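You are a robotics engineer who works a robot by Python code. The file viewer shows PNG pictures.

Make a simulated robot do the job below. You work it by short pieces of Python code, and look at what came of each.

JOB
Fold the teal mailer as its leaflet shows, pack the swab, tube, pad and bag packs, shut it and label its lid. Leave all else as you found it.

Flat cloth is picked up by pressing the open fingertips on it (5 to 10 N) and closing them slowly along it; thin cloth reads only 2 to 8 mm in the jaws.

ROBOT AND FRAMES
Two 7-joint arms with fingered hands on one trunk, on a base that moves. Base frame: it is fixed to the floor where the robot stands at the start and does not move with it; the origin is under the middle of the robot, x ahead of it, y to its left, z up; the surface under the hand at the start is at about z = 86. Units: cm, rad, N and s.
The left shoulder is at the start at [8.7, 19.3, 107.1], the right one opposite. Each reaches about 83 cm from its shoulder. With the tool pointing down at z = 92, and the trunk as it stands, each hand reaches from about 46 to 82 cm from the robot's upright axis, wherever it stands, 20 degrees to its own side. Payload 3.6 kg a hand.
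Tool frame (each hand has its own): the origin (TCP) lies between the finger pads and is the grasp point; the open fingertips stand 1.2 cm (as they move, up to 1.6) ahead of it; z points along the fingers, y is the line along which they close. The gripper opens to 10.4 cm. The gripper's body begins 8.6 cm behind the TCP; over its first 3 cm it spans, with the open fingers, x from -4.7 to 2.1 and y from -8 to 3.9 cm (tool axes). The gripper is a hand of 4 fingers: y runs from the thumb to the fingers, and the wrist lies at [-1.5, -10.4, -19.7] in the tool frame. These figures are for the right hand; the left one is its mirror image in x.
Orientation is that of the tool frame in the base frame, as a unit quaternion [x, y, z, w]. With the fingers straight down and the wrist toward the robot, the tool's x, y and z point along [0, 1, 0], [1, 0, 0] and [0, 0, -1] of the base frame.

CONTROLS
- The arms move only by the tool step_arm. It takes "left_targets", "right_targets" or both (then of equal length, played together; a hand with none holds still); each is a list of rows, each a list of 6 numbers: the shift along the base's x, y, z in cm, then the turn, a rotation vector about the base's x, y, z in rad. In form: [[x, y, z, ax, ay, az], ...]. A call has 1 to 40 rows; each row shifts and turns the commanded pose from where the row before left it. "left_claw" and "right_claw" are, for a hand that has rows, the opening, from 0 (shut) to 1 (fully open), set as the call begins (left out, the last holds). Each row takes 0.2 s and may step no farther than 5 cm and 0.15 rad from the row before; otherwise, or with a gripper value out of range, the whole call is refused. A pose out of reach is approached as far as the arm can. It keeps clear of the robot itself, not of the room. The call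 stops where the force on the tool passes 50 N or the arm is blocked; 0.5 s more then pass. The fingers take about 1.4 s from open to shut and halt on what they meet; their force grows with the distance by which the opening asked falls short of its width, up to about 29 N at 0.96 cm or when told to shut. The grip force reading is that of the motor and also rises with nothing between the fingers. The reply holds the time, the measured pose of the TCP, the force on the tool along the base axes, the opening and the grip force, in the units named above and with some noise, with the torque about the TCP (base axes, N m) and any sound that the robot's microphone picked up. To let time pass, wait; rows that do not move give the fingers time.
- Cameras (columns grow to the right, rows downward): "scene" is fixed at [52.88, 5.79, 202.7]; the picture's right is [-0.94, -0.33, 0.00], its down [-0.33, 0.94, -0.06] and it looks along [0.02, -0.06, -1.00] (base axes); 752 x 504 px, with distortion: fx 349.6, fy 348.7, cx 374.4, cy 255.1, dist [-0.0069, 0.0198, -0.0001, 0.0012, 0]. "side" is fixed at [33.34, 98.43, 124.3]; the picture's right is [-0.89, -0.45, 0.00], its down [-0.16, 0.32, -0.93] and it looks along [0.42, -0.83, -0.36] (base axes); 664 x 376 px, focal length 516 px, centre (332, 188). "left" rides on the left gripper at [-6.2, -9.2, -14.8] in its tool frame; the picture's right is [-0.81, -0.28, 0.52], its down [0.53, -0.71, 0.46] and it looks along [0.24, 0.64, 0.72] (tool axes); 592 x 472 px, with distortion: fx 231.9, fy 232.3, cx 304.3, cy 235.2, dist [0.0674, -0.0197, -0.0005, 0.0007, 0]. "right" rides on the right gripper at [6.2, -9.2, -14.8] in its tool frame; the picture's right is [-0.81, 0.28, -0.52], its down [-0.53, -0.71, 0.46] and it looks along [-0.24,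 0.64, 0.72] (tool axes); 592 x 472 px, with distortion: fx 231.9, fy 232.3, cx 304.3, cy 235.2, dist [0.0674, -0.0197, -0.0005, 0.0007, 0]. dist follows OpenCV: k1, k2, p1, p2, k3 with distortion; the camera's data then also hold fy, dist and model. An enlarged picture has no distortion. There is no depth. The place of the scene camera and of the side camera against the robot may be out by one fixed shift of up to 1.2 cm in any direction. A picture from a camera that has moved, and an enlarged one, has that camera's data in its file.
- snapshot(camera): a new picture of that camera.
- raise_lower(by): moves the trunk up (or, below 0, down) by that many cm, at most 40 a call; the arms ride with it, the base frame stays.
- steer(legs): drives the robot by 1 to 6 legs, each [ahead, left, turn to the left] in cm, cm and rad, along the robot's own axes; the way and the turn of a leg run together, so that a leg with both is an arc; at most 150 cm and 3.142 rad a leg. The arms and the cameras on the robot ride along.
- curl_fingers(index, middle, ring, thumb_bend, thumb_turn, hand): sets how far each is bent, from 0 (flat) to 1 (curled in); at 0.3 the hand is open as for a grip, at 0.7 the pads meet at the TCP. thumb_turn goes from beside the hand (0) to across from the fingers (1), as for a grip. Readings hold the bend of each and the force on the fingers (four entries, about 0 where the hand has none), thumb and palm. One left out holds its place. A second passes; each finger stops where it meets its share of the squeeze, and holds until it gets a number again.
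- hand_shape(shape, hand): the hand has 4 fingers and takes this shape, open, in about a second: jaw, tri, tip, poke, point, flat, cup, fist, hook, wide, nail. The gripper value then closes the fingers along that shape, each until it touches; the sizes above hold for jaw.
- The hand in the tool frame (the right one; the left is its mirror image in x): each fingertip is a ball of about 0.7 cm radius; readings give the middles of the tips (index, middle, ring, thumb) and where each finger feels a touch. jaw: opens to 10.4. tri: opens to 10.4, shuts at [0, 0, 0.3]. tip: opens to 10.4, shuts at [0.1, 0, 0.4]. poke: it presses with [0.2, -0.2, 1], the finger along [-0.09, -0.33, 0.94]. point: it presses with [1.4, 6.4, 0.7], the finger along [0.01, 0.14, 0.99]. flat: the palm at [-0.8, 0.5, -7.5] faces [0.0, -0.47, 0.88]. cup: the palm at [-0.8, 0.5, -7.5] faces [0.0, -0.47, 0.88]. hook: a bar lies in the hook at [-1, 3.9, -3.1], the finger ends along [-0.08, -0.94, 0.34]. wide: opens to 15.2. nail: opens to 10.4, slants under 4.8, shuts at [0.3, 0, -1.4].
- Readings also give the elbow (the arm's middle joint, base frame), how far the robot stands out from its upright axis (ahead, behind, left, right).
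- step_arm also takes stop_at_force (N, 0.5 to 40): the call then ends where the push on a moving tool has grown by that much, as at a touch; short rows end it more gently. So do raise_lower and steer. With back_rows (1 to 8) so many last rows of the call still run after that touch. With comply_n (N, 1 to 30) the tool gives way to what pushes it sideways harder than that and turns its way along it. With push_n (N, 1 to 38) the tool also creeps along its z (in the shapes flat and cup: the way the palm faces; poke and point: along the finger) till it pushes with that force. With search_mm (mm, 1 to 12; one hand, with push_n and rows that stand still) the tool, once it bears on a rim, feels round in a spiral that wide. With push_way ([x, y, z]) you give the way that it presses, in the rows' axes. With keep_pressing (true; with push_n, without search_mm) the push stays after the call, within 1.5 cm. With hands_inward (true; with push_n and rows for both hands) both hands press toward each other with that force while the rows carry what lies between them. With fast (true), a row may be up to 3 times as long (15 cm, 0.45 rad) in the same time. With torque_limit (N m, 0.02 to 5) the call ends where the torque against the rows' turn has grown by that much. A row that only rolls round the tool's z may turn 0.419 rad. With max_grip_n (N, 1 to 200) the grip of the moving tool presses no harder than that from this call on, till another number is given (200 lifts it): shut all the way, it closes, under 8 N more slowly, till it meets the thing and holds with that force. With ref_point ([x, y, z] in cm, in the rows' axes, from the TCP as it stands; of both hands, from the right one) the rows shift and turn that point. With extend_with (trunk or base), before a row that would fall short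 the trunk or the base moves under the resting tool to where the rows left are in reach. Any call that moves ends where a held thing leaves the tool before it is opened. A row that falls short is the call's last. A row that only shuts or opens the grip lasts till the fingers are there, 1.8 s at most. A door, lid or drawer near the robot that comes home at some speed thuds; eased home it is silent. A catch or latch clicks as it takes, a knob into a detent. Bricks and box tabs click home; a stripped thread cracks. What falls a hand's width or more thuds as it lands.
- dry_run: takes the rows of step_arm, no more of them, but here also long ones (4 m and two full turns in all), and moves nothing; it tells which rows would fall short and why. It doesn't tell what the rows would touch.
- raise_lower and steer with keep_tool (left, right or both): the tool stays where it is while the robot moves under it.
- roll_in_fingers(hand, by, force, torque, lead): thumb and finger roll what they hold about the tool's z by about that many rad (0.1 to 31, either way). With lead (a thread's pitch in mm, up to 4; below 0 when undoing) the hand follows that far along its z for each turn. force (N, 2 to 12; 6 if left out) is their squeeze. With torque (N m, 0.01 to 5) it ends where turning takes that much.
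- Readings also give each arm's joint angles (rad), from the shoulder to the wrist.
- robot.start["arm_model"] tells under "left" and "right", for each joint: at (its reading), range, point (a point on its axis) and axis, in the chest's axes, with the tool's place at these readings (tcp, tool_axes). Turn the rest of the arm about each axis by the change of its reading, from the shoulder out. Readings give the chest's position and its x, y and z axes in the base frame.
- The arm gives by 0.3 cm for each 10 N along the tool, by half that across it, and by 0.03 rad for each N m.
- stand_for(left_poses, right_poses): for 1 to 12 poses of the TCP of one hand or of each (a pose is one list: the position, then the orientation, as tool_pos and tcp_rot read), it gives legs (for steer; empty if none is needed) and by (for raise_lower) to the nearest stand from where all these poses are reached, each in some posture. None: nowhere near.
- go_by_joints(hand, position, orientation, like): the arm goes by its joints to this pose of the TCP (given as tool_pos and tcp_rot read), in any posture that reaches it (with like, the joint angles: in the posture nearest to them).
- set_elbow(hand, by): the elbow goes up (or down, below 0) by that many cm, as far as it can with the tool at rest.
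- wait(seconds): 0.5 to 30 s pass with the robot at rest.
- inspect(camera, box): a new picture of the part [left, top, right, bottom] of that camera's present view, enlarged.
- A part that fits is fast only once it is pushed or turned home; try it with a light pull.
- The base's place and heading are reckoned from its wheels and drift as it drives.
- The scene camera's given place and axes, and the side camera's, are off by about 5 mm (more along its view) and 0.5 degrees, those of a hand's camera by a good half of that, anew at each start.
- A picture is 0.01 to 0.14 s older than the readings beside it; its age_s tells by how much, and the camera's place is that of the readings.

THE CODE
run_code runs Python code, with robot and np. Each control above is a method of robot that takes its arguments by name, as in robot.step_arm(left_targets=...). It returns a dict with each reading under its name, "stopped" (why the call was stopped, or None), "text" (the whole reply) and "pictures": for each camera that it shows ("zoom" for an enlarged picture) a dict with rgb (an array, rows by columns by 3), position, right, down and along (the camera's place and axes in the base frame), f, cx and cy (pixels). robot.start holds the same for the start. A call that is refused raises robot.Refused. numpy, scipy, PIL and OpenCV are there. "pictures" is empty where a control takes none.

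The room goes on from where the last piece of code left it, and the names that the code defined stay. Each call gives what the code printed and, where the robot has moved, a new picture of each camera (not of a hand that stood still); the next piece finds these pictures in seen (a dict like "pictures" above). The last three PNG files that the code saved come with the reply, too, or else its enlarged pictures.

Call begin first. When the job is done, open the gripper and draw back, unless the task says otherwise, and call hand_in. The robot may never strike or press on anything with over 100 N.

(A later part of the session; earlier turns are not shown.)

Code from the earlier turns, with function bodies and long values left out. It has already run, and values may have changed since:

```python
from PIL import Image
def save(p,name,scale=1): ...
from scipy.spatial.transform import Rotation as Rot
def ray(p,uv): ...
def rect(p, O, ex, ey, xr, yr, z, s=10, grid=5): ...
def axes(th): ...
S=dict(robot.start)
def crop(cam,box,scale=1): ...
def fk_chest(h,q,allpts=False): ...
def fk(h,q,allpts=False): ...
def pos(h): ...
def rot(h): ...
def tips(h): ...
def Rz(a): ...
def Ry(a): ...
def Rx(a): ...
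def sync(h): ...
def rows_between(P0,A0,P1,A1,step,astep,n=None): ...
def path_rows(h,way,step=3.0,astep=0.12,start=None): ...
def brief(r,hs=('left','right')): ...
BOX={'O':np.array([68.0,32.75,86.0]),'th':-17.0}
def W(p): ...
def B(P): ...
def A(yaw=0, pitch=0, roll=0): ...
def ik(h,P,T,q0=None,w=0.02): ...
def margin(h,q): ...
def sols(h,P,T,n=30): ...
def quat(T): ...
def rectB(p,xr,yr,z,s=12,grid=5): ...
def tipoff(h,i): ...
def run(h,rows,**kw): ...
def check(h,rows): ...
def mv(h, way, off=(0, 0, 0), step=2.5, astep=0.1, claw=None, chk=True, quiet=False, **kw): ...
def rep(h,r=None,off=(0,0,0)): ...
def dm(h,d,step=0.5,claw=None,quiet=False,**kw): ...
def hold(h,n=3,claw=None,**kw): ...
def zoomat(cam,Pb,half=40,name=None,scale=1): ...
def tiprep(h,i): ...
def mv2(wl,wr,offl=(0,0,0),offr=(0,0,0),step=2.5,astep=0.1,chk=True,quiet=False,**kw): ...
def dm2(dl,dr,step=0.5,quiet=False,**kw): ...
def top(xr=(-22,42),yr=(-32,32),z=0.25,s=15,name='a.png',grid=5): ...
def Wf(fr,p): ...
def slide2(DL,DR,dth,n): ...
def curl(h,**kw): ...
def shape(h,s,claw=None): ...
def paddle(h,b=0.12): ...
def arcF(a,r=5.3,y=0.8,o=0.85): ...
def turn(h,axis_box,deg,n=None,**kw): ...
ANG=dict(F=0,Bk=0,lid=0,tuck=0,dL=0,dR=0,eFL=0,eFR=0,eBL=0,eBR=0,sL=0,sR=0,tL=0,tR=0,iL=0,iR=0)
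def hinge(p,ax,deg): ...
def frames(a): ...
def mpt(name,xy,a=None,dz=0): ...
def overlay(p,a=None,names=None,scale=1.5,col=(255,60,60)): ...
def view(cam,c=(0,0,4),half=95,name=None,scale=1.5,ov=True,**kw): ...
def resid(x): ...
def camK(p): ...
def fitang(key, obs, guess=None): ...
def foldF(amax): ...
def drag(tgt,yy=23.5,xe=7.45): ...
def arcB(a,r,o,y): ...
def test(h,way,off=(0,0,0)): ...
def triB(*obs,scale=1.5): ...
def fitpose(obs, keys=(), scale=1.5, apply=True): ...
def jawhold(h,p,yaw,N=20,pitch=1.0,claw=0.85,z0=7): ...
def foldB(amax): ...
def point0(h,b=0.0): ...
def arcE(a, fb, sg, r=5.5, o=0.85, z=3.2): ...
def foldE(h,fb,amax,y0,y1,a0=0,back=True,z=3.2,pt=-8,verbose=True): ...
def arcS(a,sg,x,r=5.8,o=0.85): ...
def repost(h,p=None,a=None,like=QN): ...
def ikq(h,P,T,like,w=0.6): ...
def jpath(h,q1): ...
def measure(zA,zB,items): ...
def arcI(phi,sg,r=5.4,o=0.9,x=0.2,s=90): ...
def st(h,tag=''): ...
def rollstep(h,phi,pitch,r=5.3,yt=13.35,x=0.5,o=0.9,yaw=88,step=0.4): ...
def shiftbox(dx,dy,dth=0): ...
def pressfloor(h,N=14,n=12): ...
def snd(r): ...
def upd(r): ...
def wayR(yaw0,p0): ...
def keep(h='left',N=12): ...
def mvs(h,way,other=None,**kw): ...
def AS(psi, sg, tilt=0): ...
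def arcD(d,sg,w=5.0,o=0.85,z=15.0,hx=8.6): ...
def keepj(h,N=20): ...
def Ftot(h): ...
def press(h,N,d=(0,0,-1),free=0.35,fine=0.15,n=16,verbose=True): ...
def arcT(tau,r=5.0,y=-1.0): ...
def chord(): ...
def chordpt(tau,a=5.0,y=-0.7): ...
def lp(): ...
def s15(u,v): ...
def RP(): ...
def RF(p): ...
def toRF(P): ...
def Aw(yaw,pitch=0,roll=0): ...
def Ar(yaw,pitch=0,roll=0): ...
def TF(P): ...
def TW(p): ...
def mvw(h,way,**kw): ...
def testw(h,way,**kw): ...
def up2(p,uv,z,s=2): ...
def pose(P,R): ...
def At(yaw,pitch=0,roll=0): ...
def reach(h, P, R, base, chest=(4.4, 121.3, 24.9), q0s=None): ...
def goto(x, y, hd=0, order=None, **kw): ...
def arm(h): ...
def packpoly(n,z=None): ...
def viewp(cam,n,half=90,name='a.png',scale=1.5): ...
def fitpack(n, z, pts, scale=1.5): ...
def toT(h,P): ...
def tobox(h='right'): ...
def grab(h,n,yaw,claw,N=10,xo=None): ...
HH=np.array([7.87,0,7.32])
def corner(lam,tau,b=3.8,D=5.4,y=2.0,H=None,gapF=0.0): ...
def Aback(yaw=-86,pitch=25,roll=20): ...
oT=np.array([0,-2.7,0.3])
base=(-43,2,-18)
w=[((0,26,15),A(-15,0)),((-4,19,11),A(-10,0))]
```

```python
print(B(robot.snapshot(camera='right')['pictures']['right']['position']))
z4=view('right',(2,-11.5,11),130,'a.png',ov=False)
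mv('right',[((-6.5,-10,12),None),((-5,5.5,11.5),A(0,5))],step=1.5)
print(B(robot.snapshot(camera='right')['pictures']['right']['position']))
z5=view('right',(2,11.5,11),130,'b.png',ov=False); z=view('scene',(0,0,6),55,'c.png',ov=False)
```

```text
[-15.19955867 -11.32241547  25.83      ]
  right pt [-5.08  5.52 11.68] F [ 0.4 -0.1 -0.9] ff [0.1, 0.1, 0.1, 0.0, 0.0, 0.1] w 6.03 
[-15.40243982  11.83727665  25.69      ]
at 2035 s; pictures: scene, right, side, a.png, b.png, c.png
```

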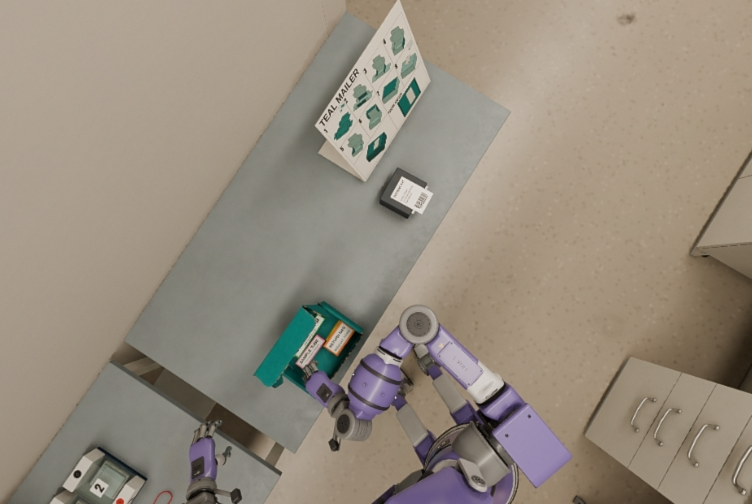

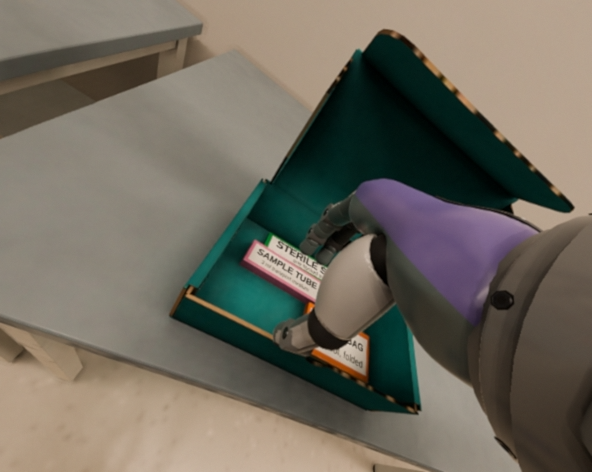

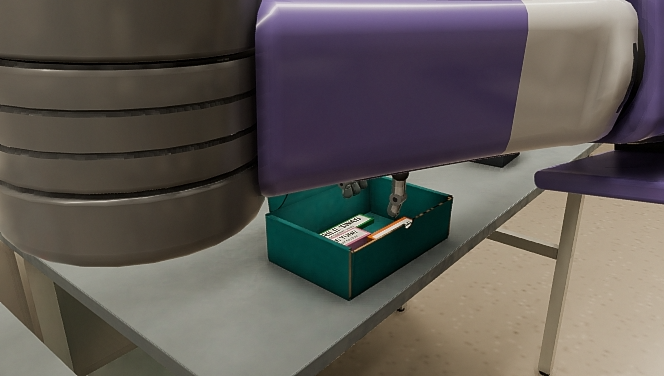

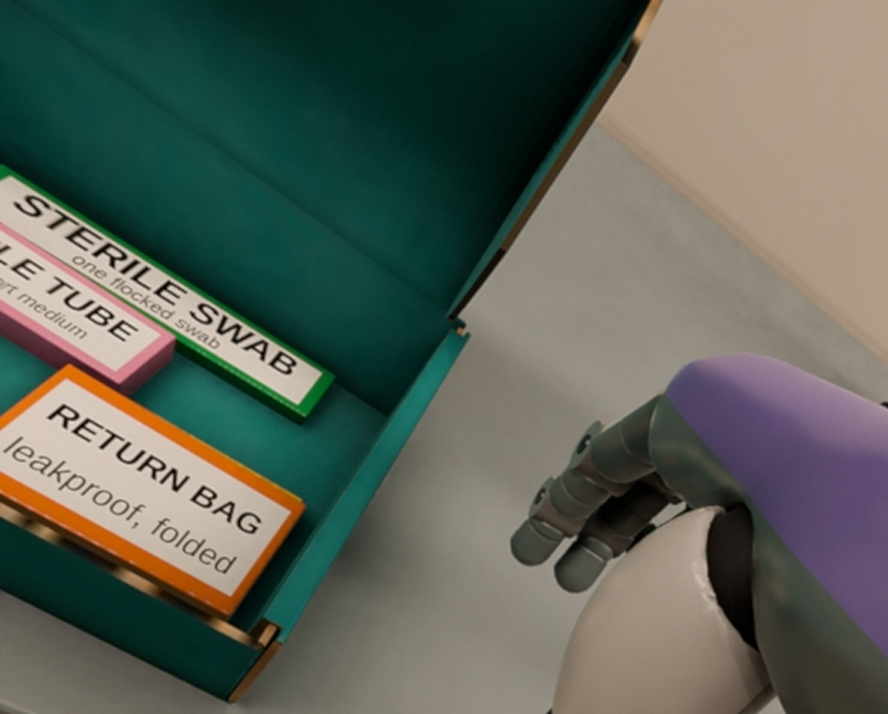

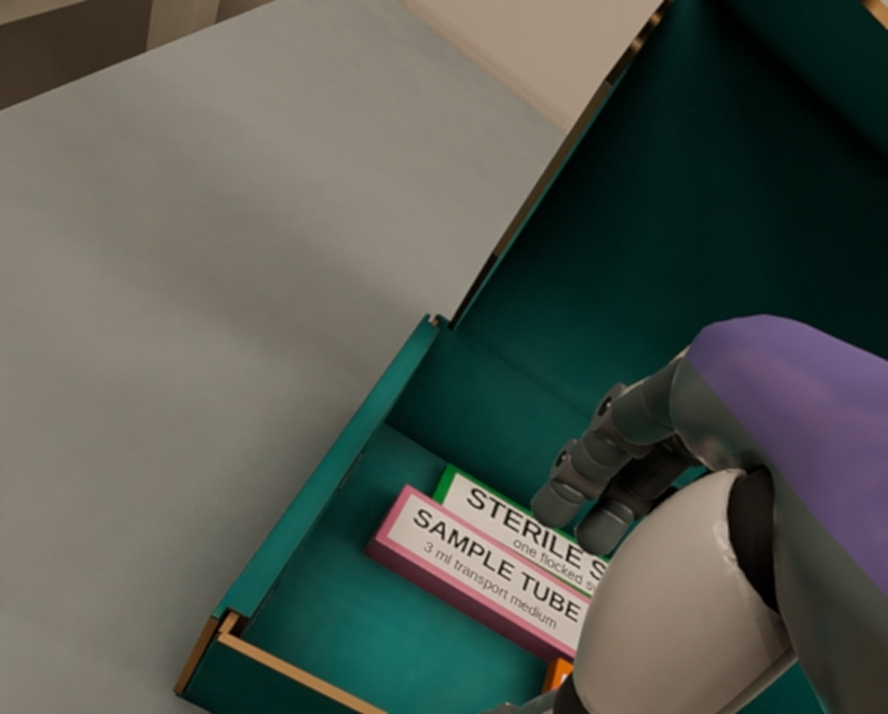

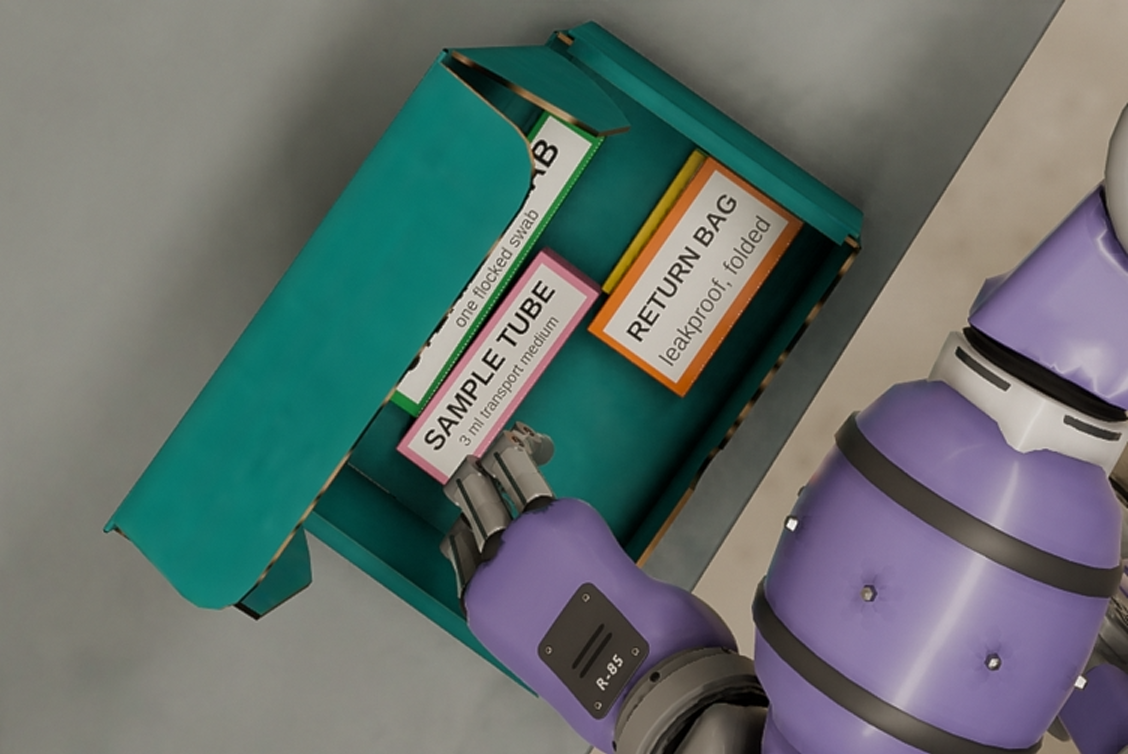

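```python
def upx(p,uv,x,s=1.5):
    c,v=ray(p,((uv[0]+0.5)/s-0.5,(uv[1]+0.5)/s-0.5)); cb=B(c); vb=v@Rz(BOX['th']); return (cb+vb*(x-cb[0])/vb[0]).round(2)
def upz(p,uv,z,s=1.5): return B(up2(p,uv,86+z,s)).round(2)
print('R ridge inner',upz(z4,(456,333),7.6),upz(z4,(262,620),7.6),'outer',upz(z4,(469,336),7.6),upz(z4,(284,640),7.6))
print('R flap outer face',[upx(z4,u,x) for u,x in [((457,317),7.7),((507,252),2.4),((630,66),2.6)]],'inner',[upx(z4,u,x) for u,x in [((447,314),7.7),((500,248),2.4),((620,62),2.6)]])
print('L ridge inner',upz(z5,(439,329),7.6),upz(z5,(246,618),7.6),'outer',upz(z5,(427,315),7.6),upz(z5,(212,614),7.6))
print('L flap outer face',[upx(z5,u,x) for u,x in [((450,322),7.7),((491,255),2.4),((606,83),2.6)]],'inner',[upx(z5,u,x) for u,x in [((456,326),7.7),((497,259),2.4),((614,88),2.6)]])
print('front wall top inner',upz(z4,(250,636),7.35),upz(z5,(226,634),7.35),upz(z5,(385,712),7.35))
print('bag',upz(z4,(304,504),2.4),upz(z4,(231,613),2.4))
```

```text
R ridge inner [  7.5  -11.63   7.6 ] [ -7.66 -11.41   7.6 ] outer [  7.85 -12.17   7.6 ] [ -7.86 -12.21   7.6 ]
R flap outer face [array([  7.7 , -11.3 ,   8.17]), array([  2.4 , -11.48,  15.24]), array([  2.6 , -11.46,  20.9 ])] inner [array([  7.7 , -10.89,   7.98]), array([  2.4 , -11.25,  15.21]), array([  2.6 , -11.22,  20.83])]
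L ridge inner [ 7.44 11.96  7.6 ] [-7.59 12.03  7.6 ] outer [ 7.77 12.7   7.6 ] [-7.9  12.81  7.6 ]
L flap outer face [array([ 7.7 , 11.73,  8.05]), array([ 2.4 , 11.83, 15.05]), array([ 2.6 , 11.76, 20.71])] inner [array([ 7.7 , 11.43,  8.06]), array([ 2.4 , 11.61, 15.06]), array([ 2.6 , 11.54, 20.74])]
front wall top inner [ -8.12 -11.38   7.35] [-8.1  12.23  7.35] [-8.06  7.41  7.35]
bag [ -0.48 -10.33   2.4 ] [ -5.82 -10.43   2.4 ]
at 2035 s; pictures: none, as the robot has not moved
```

```python
shiftbox(-0.03,0.27,0)
Rk=Aback(-94,25,-20)
print((Rz(BOX['th']).T@Rk).round(2))
w=[((13,24,14),A(-60,10)),((14,12,9),Rk),((13,2.5,4.2),None)]
test('left',w+[((9.3,2.5,3.9),None)])
mv('left',w,step=1.2,astep=0.07,claw=0.6); arm('left'); print(B(tips('left')).round(1))
z3=view('left',(7,3,8),200,'b.png'); z=view('scene',(0,0,6),70,'c.png',ov=False)
```

```text
[[ 0.94  0.08 -0.34]
 [-0.07 -0.91 -0.4 ]
 [-0.34  0.4  -0.85]]
left every row is in reach
  left pt [12.79  2.36  4.4 ] F [1.1 0.3 0.7] ff [0.0, 0.0, 0.0, 0.0, 0.0, 0.0] w 6.27 
left q [1.59, 0.59, -1.24, 0.63, 2.42, -1.43, -1.36] elbow TF [-2. 25. 24.] wrist [25. 19. 16.] tcp [17.3  1.5  4.4]
[[12.4 -1.2  5.6]
 [14.  -1.4  5.2]
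 [15.7 -1.3  5. ]
 [12.4  5.8  2.6]]
at 2041 s; pictures: scene, left, side, b.png, c.png
```

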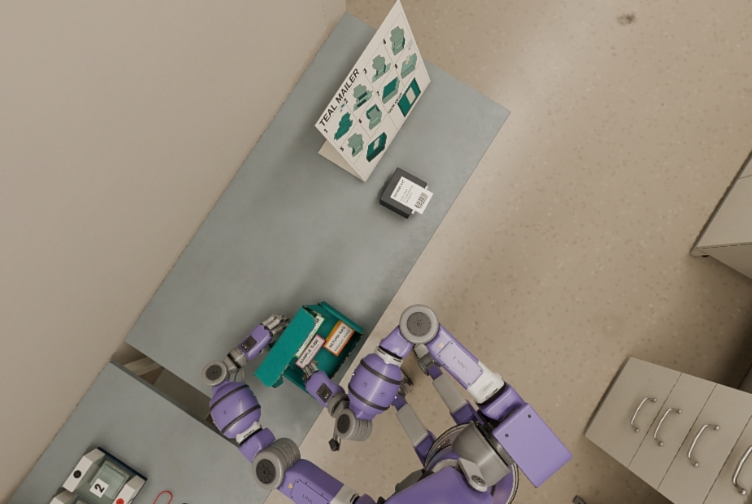

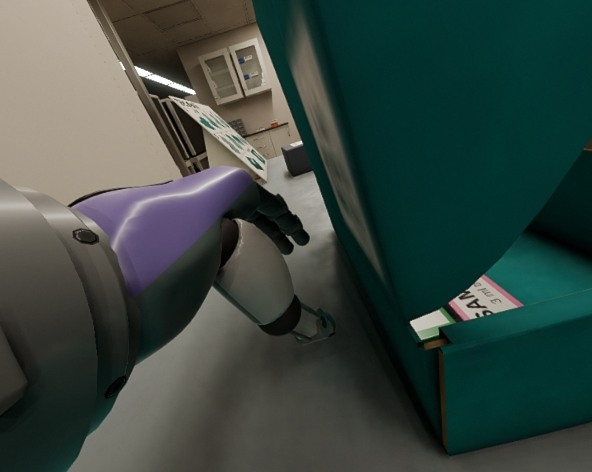

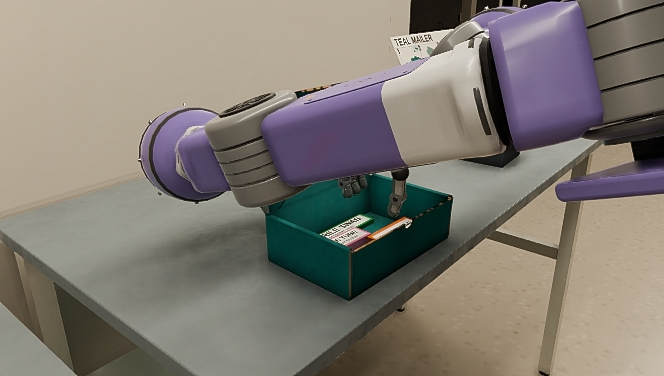

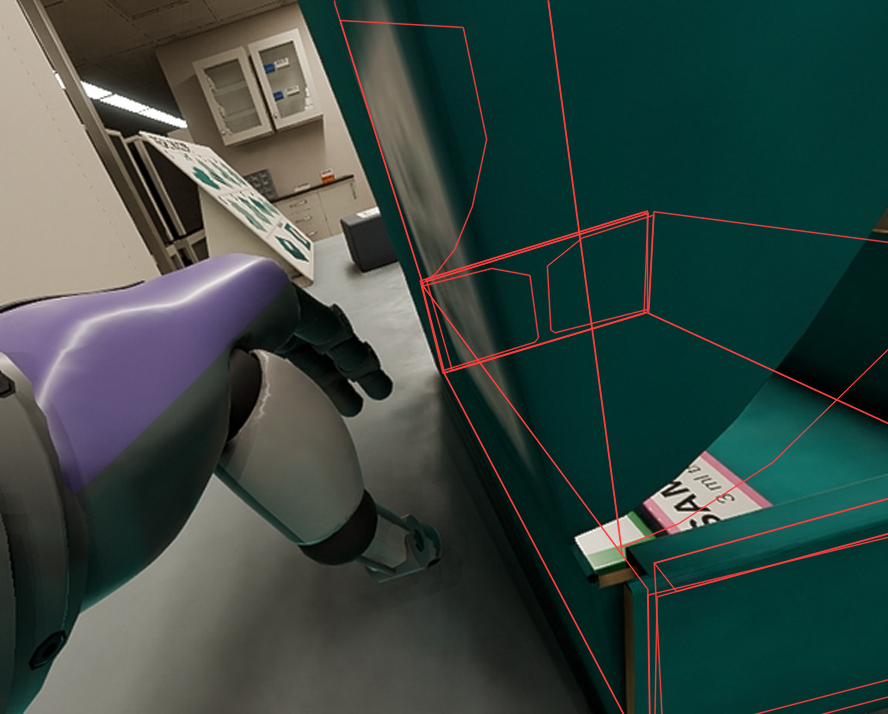

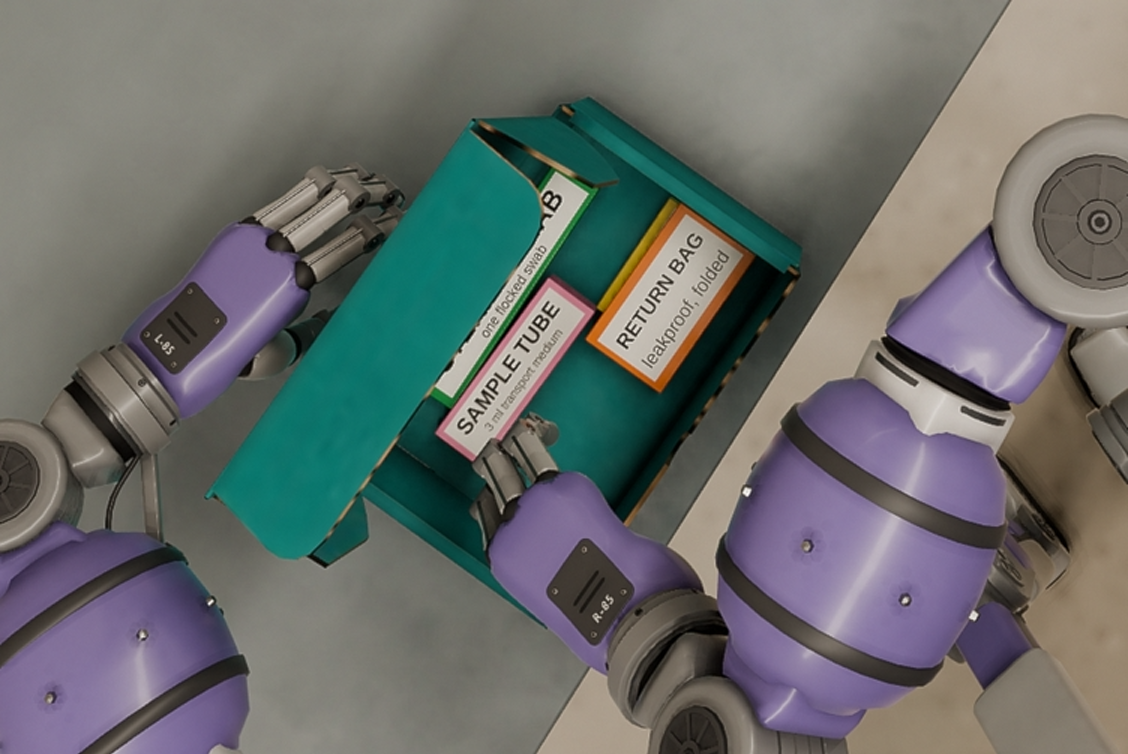

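```python
pl=seen['left']
def upy(p,uv,y,s=1.5):
    c,v=ray(p,((uv[0]+0.5)/s-0.5,(uv[1]+0.5)/s-0.5)); cb=B(c); vb=v@Rz(BOX['th']); return (cb+vb*(y-cb[1])/vb[1]).round(2)
print('bottom rear-left',upz(pl,(446,454),0,1),'wall bottom line',upz(z3,(442,372),0),upz(z3,(600,712),0))
print('ridge rear outer',upz(z3,(636,583),7.55),'back wall top outer',upz(z3,(590,585),7.3),upy(z3,(590,585),12.1),'far top',upy(z3,(411,283),-12))
print('lid outer far',upy(z3,(300,0),-11.3),upy(z3,(395,245),-11.3))
mv('left',[((10.6,2.5,4.0),Rk)],step=0.6); print(B(tips('left')).round(1)); arm('left')
z3=view('left',(7,3,6),130,'b.png',ov=False)
```

```text
bottom rear-left [ 8.27 11.92  0.  ] wall bottom line [  7.94 -12.59   0.  ] [ 8.42 10.6   0.  ]
ridge rear outer [ 8.15 11.98  7.55] back wall top outer [ 8.83 11.63  7.3 ] [ 9.04 12.1   8.03] far top [  8.6  -12.     7.55]
lid outer far [ 10.55 -11.3   23.3 ] [  9.05 -11.3   10.4 ]
  left pt [10.61  2.65  3.95] F [0.4 0.1 0.1] ff [0.1, 0.0, 0.0, 0.1, 0.0, 0.0] w 6.27 
[[10.2 -0.9  5.2]
 [11.8 -1.1  4.8]
 [13.5 -1.   4.5]
 [10.2  6.1  2.1]]
left q [1.53, 0.7, -1.23, 0.86, 2.42, -1.33, -1.3] elbow TF [-3. 28. 23.] wrist [23. 19. 16.] tcp [15.2  1.8  4. ]
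at 2042 s; pictures: scene, left, side, b.png
```

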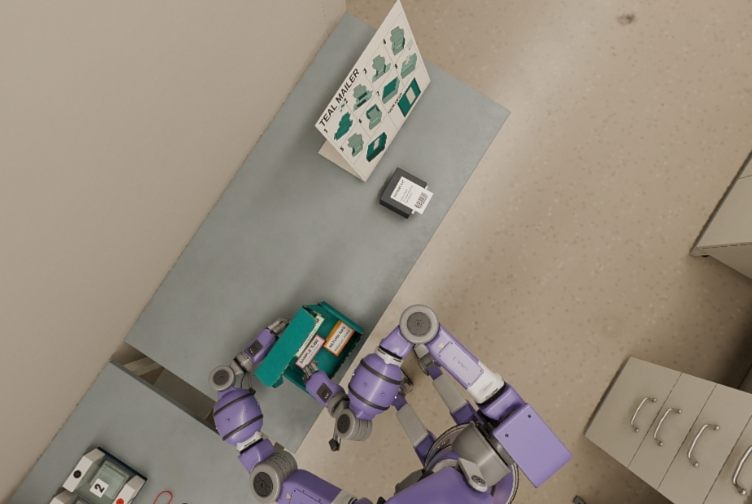

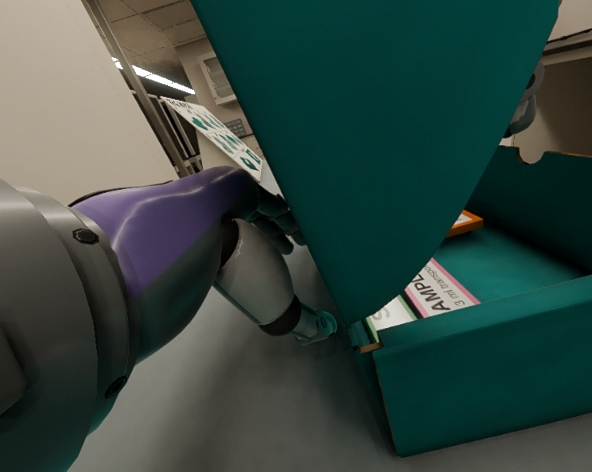

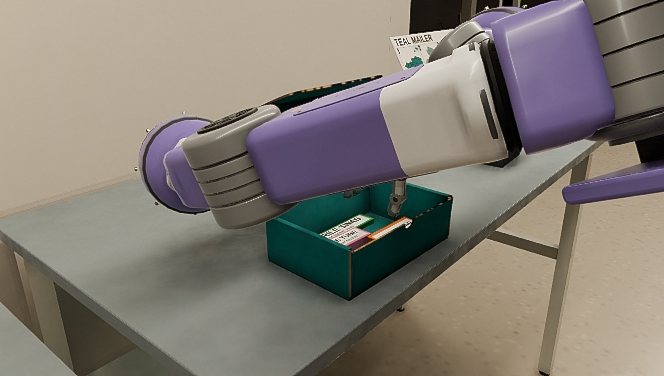

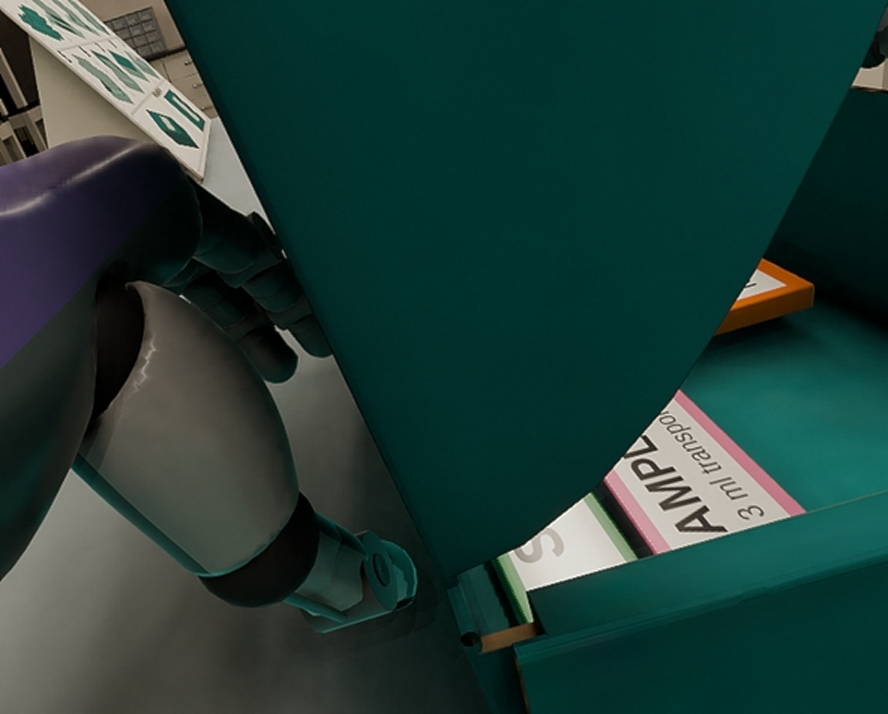

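```python
mv('left',[((9.85,2.5,4.0),Rk)],step=0.3); print(B(tips('left')).round(1))
w=[((-6,2,18),A(0,5)),((-5,2,25),A(0,10))]
test('right',w+[((-2,2,31),A(0,0)),((9,2,28),A(0,-12)),((9,2,24.8),None)])
mv('right',w,step=1.5,claw=0.38); print(np.round(S['right_fingertips'],2).tolist()); arm('right')
ANG.update({'Bk':86,'lid':-2.5,'tuck':70,'F':88,'dL':89,'dR':89})
p=robot.snapshot(camera='right')['pictures']['right']; Image.fromarray(overlay(p)).save('a.png'); pr=p
z=view('scene',(0,0,6),70,'c.png')
```

```text
left pt [9.8  2.57 4.12] F [ 0.5 -1.2 -0.8] ff [0.3, 0.0, 0.0, 0.0, 0.0, 0.0] w 6.27 
[[ 9.4 -1.   5.4]
 [11.  -1.2  4.9]
 [12.6 -1.1  4.7]
 [ 9.5  6.   2.3]]
right every row is in reach
  right pt [-4.97  1.89 24.9 ] F [0.1 0.2 0.6] ff [0.0, 0.0, 0.0, 0.1, 0.0, 0.1] w 4.01 
[[0.58, 2.7, 0.49], [-1.03, 2.62, 0.39], [-2.65, 2.83, 0.15], [0.05, -2.8, 0.24]]
right q [2.2, 0.11, -1.44, 2.08, 0.99, -1.7, 1.63] elbow TF [-14. -28.  41.] wrist [-14.   1.  43.] tcp [-0.4  1.6 24.9]
at 2045 s; pictures: scene, right, left, side, a.png, c.png
```

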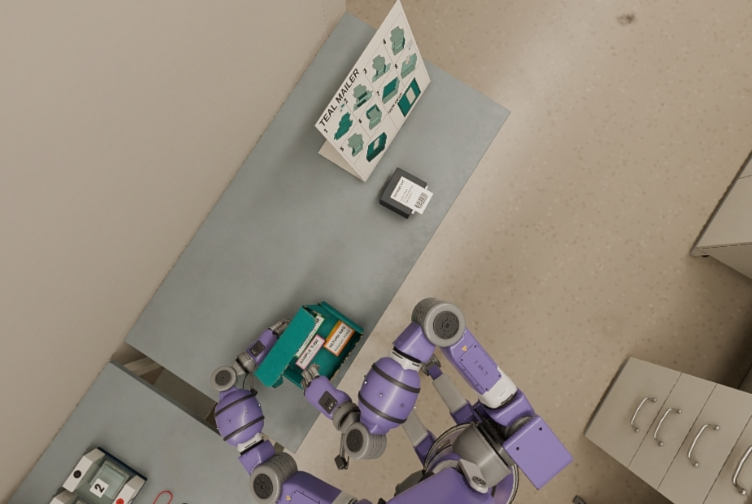

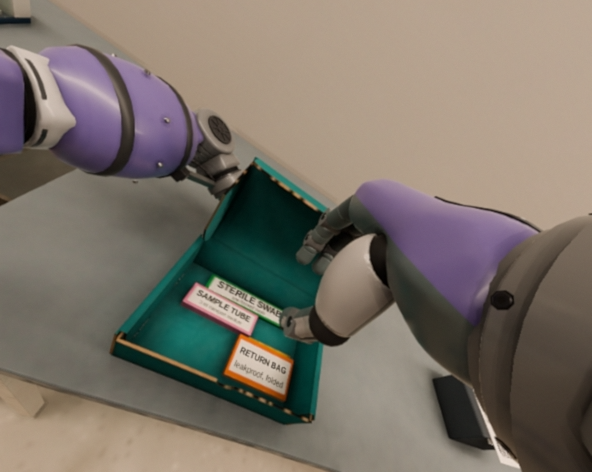

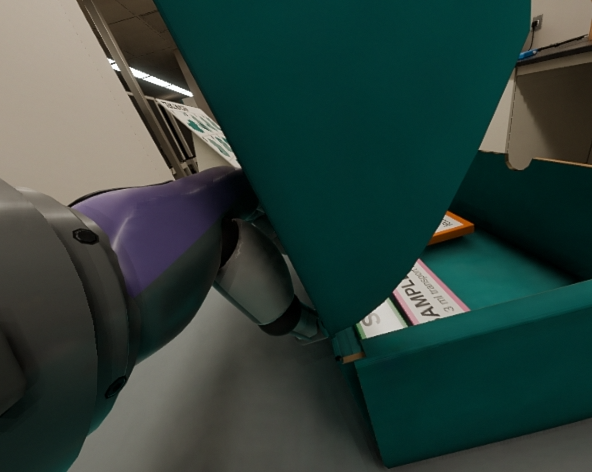

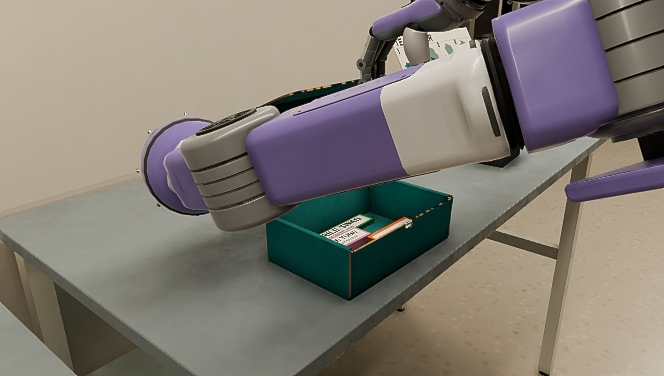

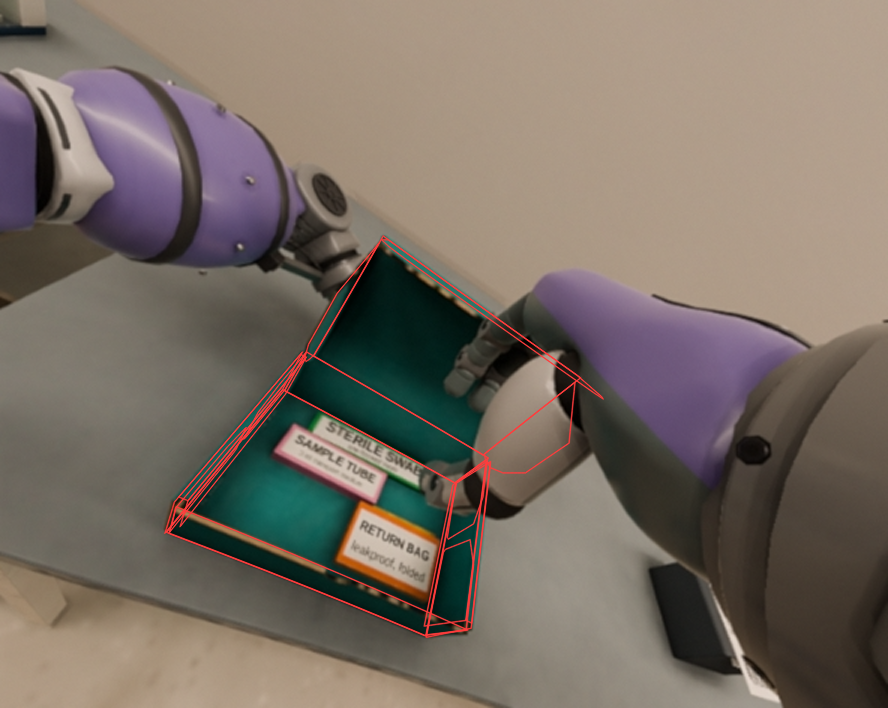

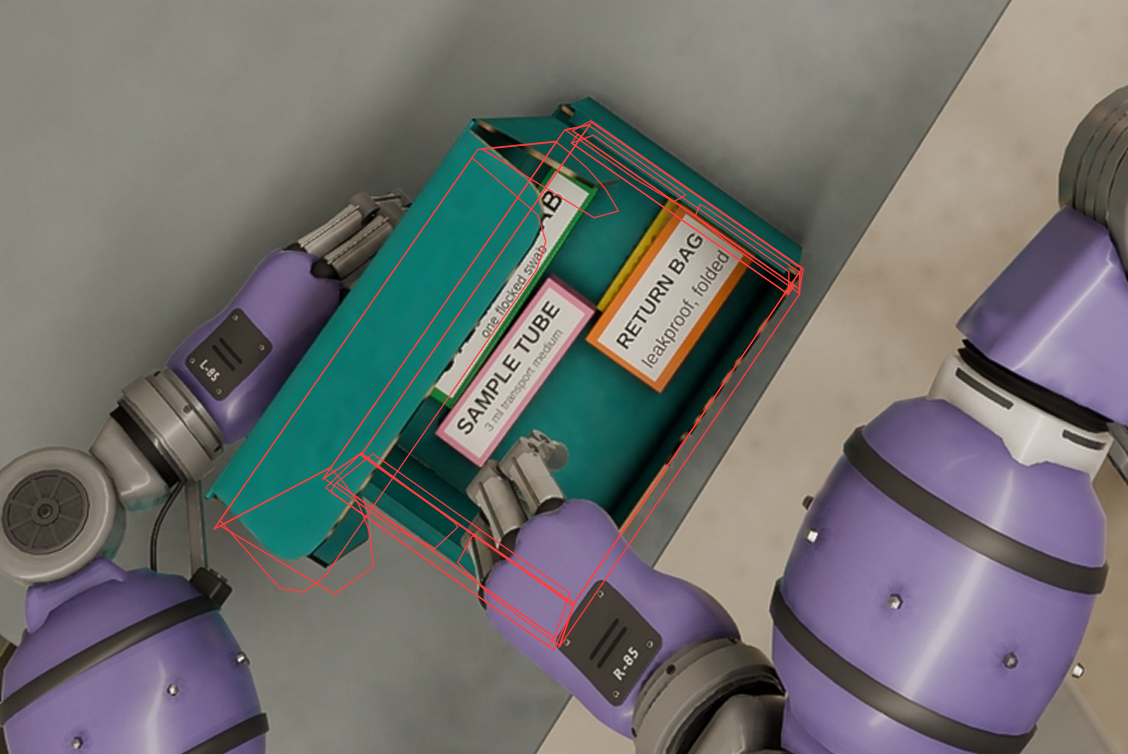

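```python
HH=np.array([8.37,0,7.31]); oT=tipoff('right',3)
def cstep(lam,tau,b=3.8,y=2.3,lift=0,step=0.4,dp=0,gapF=0.0):
    Tc,pit,a=corner(lam,tau,b=b,D=5.45,y=y,gapF=gapF); pit=max(pit,-12)+dp
    r=mv('right',[(Tc+[0,0,lift],A(0,pit))],off=oT,step=step,astep=0.04,quiet=True); hold('right',2)
    T=B(tips('right')); print(lam,tau,'th',T[3].round(1),'mid',T[1].round(1),'F',(np.array(S['right_wrist_force'])@Rz(BOX['th'])).round(1),'ff',S['right_finger forces'],'| L',S['left_finger forces'],r['stopped'] or '')
    return r
Tc,pit,a=corner(-6.5,70,y=2.3); print(Tc,pit)
mv('right',[((-4,2.3,30),A(0,0)),(Tc+[0,0,3],A(0,-12))],off=oT,step=1.2); arm('right')
cstep(-6.5,70,lift=0.3)
z4=view('right',(6,3,22),150,'b.png')
for lam,tau in [(-4,75),(0,79),(5,82),(10,84),(15,86),(20,88)]:
    r=cstep(lam,tau)
    if r['stopped'] or Ftot('right')>10: break
ANG.update({'lid':lam+4,'tuck':tau})
p=robot.snapshot(camera='right')['pictures']['right']; Image.fromarray(overlay(p)).save('a.png'); pr=p
z=view('scene',(0,0,6),70,'c.png',ov=False)
```

```text
[ 7.08858326  2.3        25.09903238] -46.82384218422678
  right pt [ 6.96  2.33 28.11] F [-0.3 -0.8 -0.1] ff [0.0, 0.0, 0.1, 0.1, 0.0, 0.0] w 4.01 
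right q [2.22, -0.18, -1.43, 0.94, 1.37, -1.49, 0.85] elbow TF [-13. -19.  43.] wrist [ 8.  0. 49.] tcp [14.3  1.5 27.8]
-6.5 70 th [ 7.1  2.2 25.4] mid [12.3  1.2 24.1] F [ 0.1 -0.3 -0.2] ff [0.0, 0.0, 0.0, 0.0, 0.0, 0.1] | L [0.0, 0.1, 0.0, 0.0, 0.1, 0.1] 
-4 75 th [ 6.3  2.4 24.8] mid [11.5  1.4 23.5] F [-0.8 -0.3 -0.2] ff [0.1, 0.1, 0.0, 0.1, 0.4, 0.0] | L [0.0, 0.0, 0.0, 0.0, 0.0, 0.0] 
0 79 th [ 4.8  1.9 24.3] mid [10.1  0.9 23.1] F [1.  0.5 1.4] ff [0.0, 0.0, 0.0, 0.0, 0.7, 0.1] | L [0.1, 0.0, 0.0, 0.0, 0.0, 0.0] 
5 82 th [ 3.1  2.3 23.6] mid [ 8.3  1.2 22.3] F [ 0.1 -0.4  2.6] ff [0.0, 0.1, 0.0, 0.0, 1.0, 0.0] | L [0.0, 0.1, 0.0, 0.0, 0.0, 0.0] 
10 84 th [ 2.   2.5 23. ] mid [ 7.4  1.5 21.8] F [ 0.9 -0.1  1.8] ff [0.0, 0.2, 0.1, 0.0, 0.7, 0.1] | L [0.1, 0.0, 0.0, 0.0, 0.1, 0.1] 
15 86 th [ 0.5  2.1 22.4] mid [ 5.8  0.9 21.1] F [-0.2  0.4  2.9] ff [0.6, 0.5, 0.0, 0.0, 1.6, 0.0] | L [0.1, 0.1, 0.0, 0.0, 0.1, 0.0] 
20 88 th [-0.7  2.3 21.3] mid [ 4.6  1.3 20. ] F [ 0.1 -0.4  2.1] ff [0.9, 0.3, 0.1, 0.1, 2.0, 0.0] | L [0.0, 0.1, 0.1, 0.0, 0.0, 0.1]
at 2063 s; pictures: scene, right, side, b.png, a.png, c.png
```

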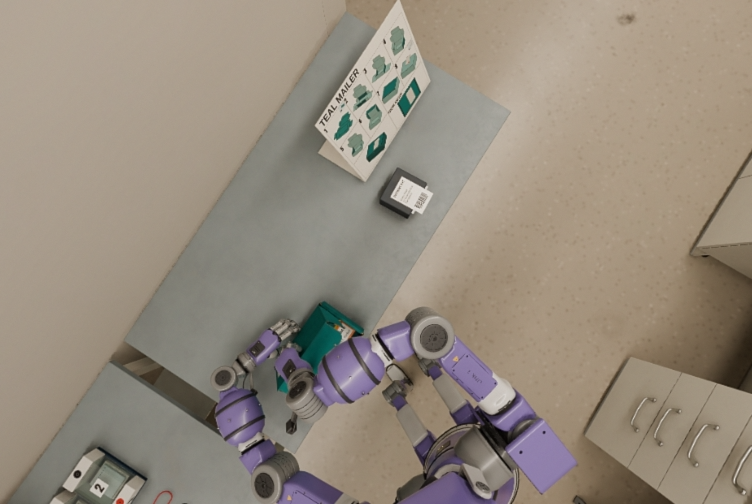

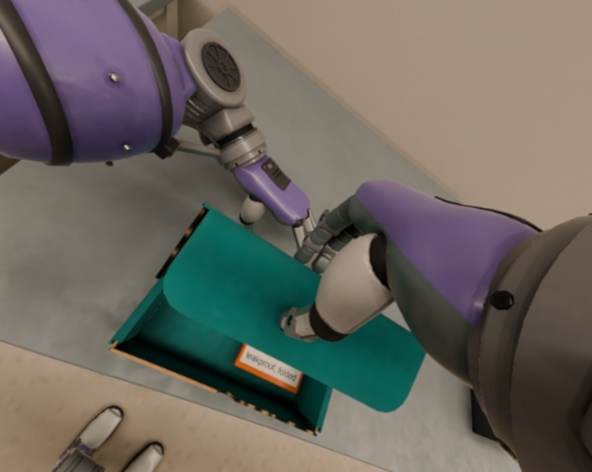

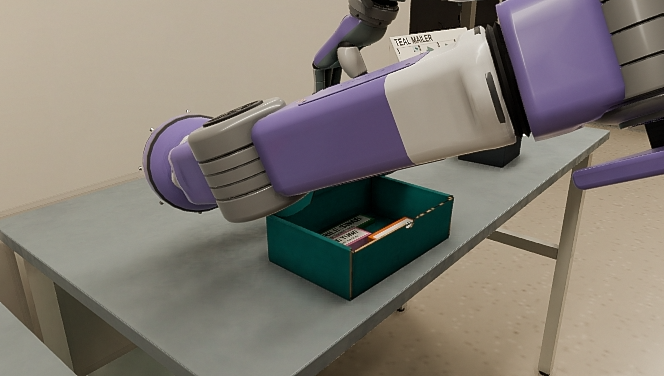

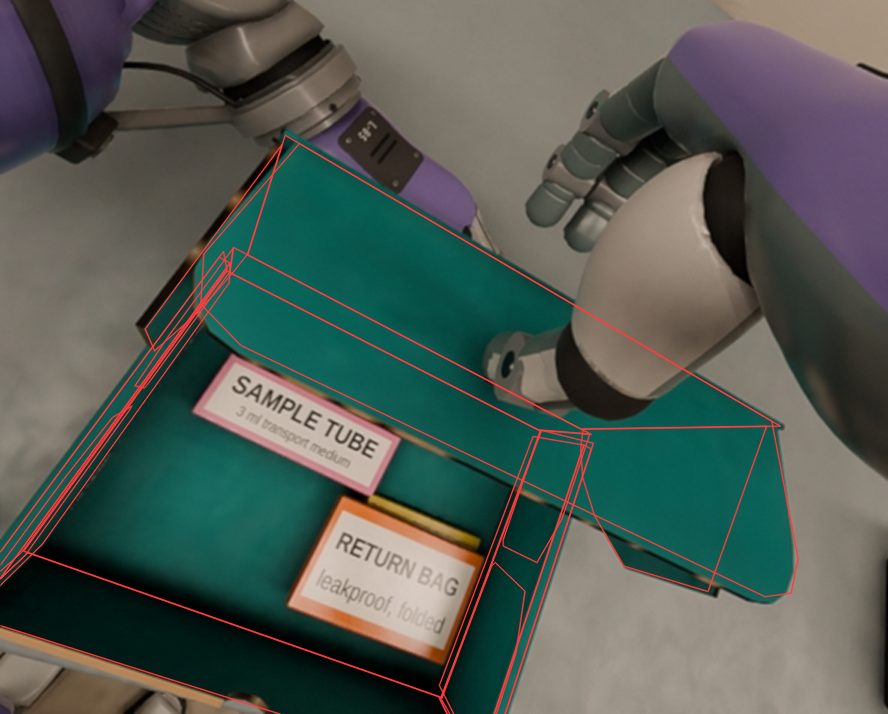

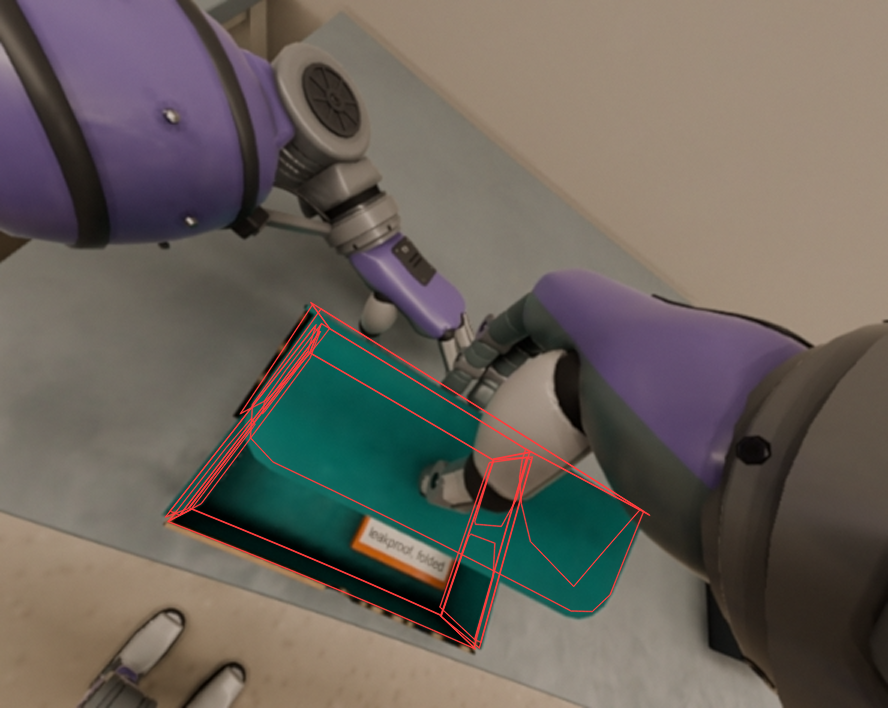

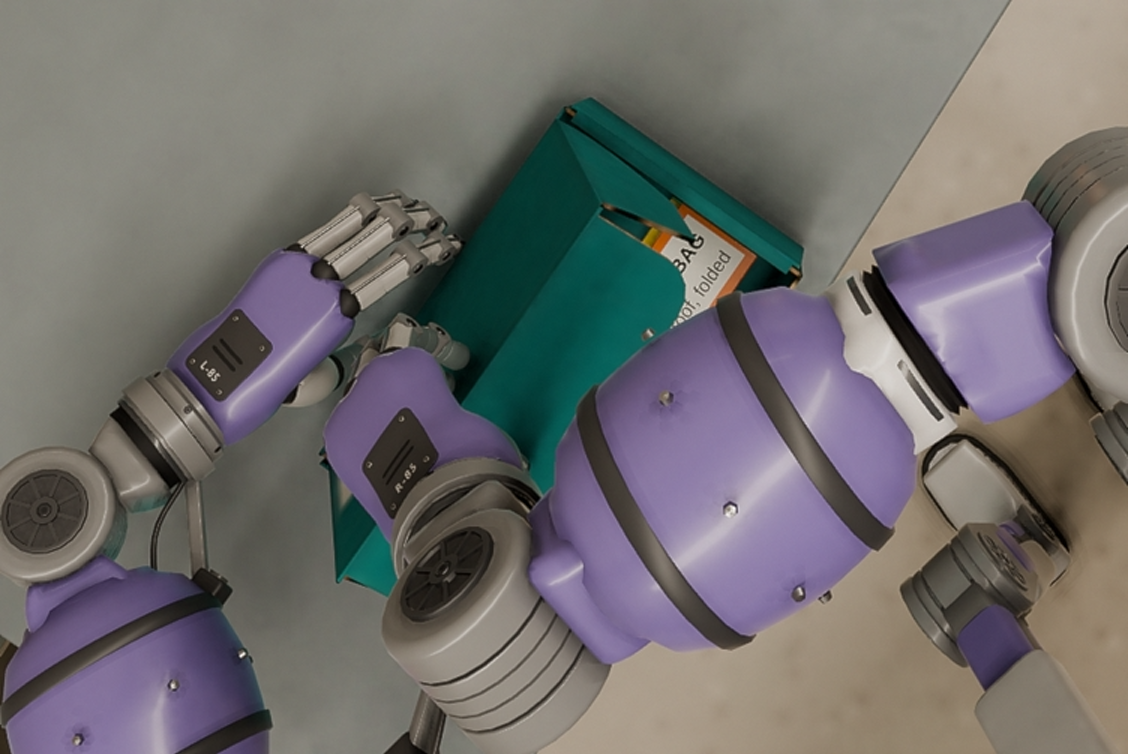

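```python
for lam,tau in [(25,88),(30,88),(35,88),(40,88),(44,88),(48,89)]:
    r=cstep(lam,tau)
    if r['stopped'] or Ftot('right')>9: break
ANG.update({'lid':lam+4,'tuck':tau})
p=robot.snapshot(camera='right')['pictures']['right']; Image.fromarray(overlay(p)).save('a.png'); pr=p
z=view('scene',(0,0,6),55,'c.png',ov=False); save(robot.snapshot(camera='left')['pictures']['left'],'b.png',1.5)
```

```text
25 88 th [-2.   2.3 20.6] mid [ 3.5  1.2 19.8] F [0.5 1.6 1.8] ff [0.6, 0.5, 0.0, 0.0, 1.1, 0.1] | L [0.0, 0.0, 0.0, 0.1, 0.0, 0.2] 
30 88 th [-3.3  2.3 19.6] mid [ 2.2  1.3 19.3] F [0.  0.7 1.4] ff [0.3, 0.4, 0.0, 0.1, 1.6, 0.0] | L [0.0, 0.0, 0.0, 0.0, 0.1, 0.0] 
35 88 th [-4.   2.  18.6] mid [ 1.5  0.9 18.8] F [-1.2  1.   2.9] ff [0.4, 0.3, 0.1, 0.0, 2.2, 0.1] | L [0.0, 0.0, 0.1, 0.0, 0.1, 0.0] 
40 88 th [-5.2  2.5 17.4] mid [ 0.1  1.4 18. ] F [-0.4 -0.4  1.7] ff [0.9, 0.6, 0.0, 0.0, 1.8, 0.0] | L [0.1, 0.0, 0.1, 0.0, 0.0, 0.0] 
44 88 th [-5.7  2.3 16.5] mid [-0.3  1.2 17.4] F [-0.3  0.7  1.5] ff [0.4, 0.5, 0.0, 0.0, 2.1, 0.0] | L [0.0, 0.0, 0.0, 0.1, 0.0, 0.1] 
48 89 th [-6.3  2.1 15.4] mid [-1.1  1.1 16.8] F [-1.1 -0.3  2.6] ff [0.3, 0.5, 0.0, 0.0, 2.0, 0.0] | L [0.0, 0.1, 0.0, 0.1, 0.0, 0.0]
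at 2074 s; pictures: scene, right, side, a.png, c.png, b.png
```

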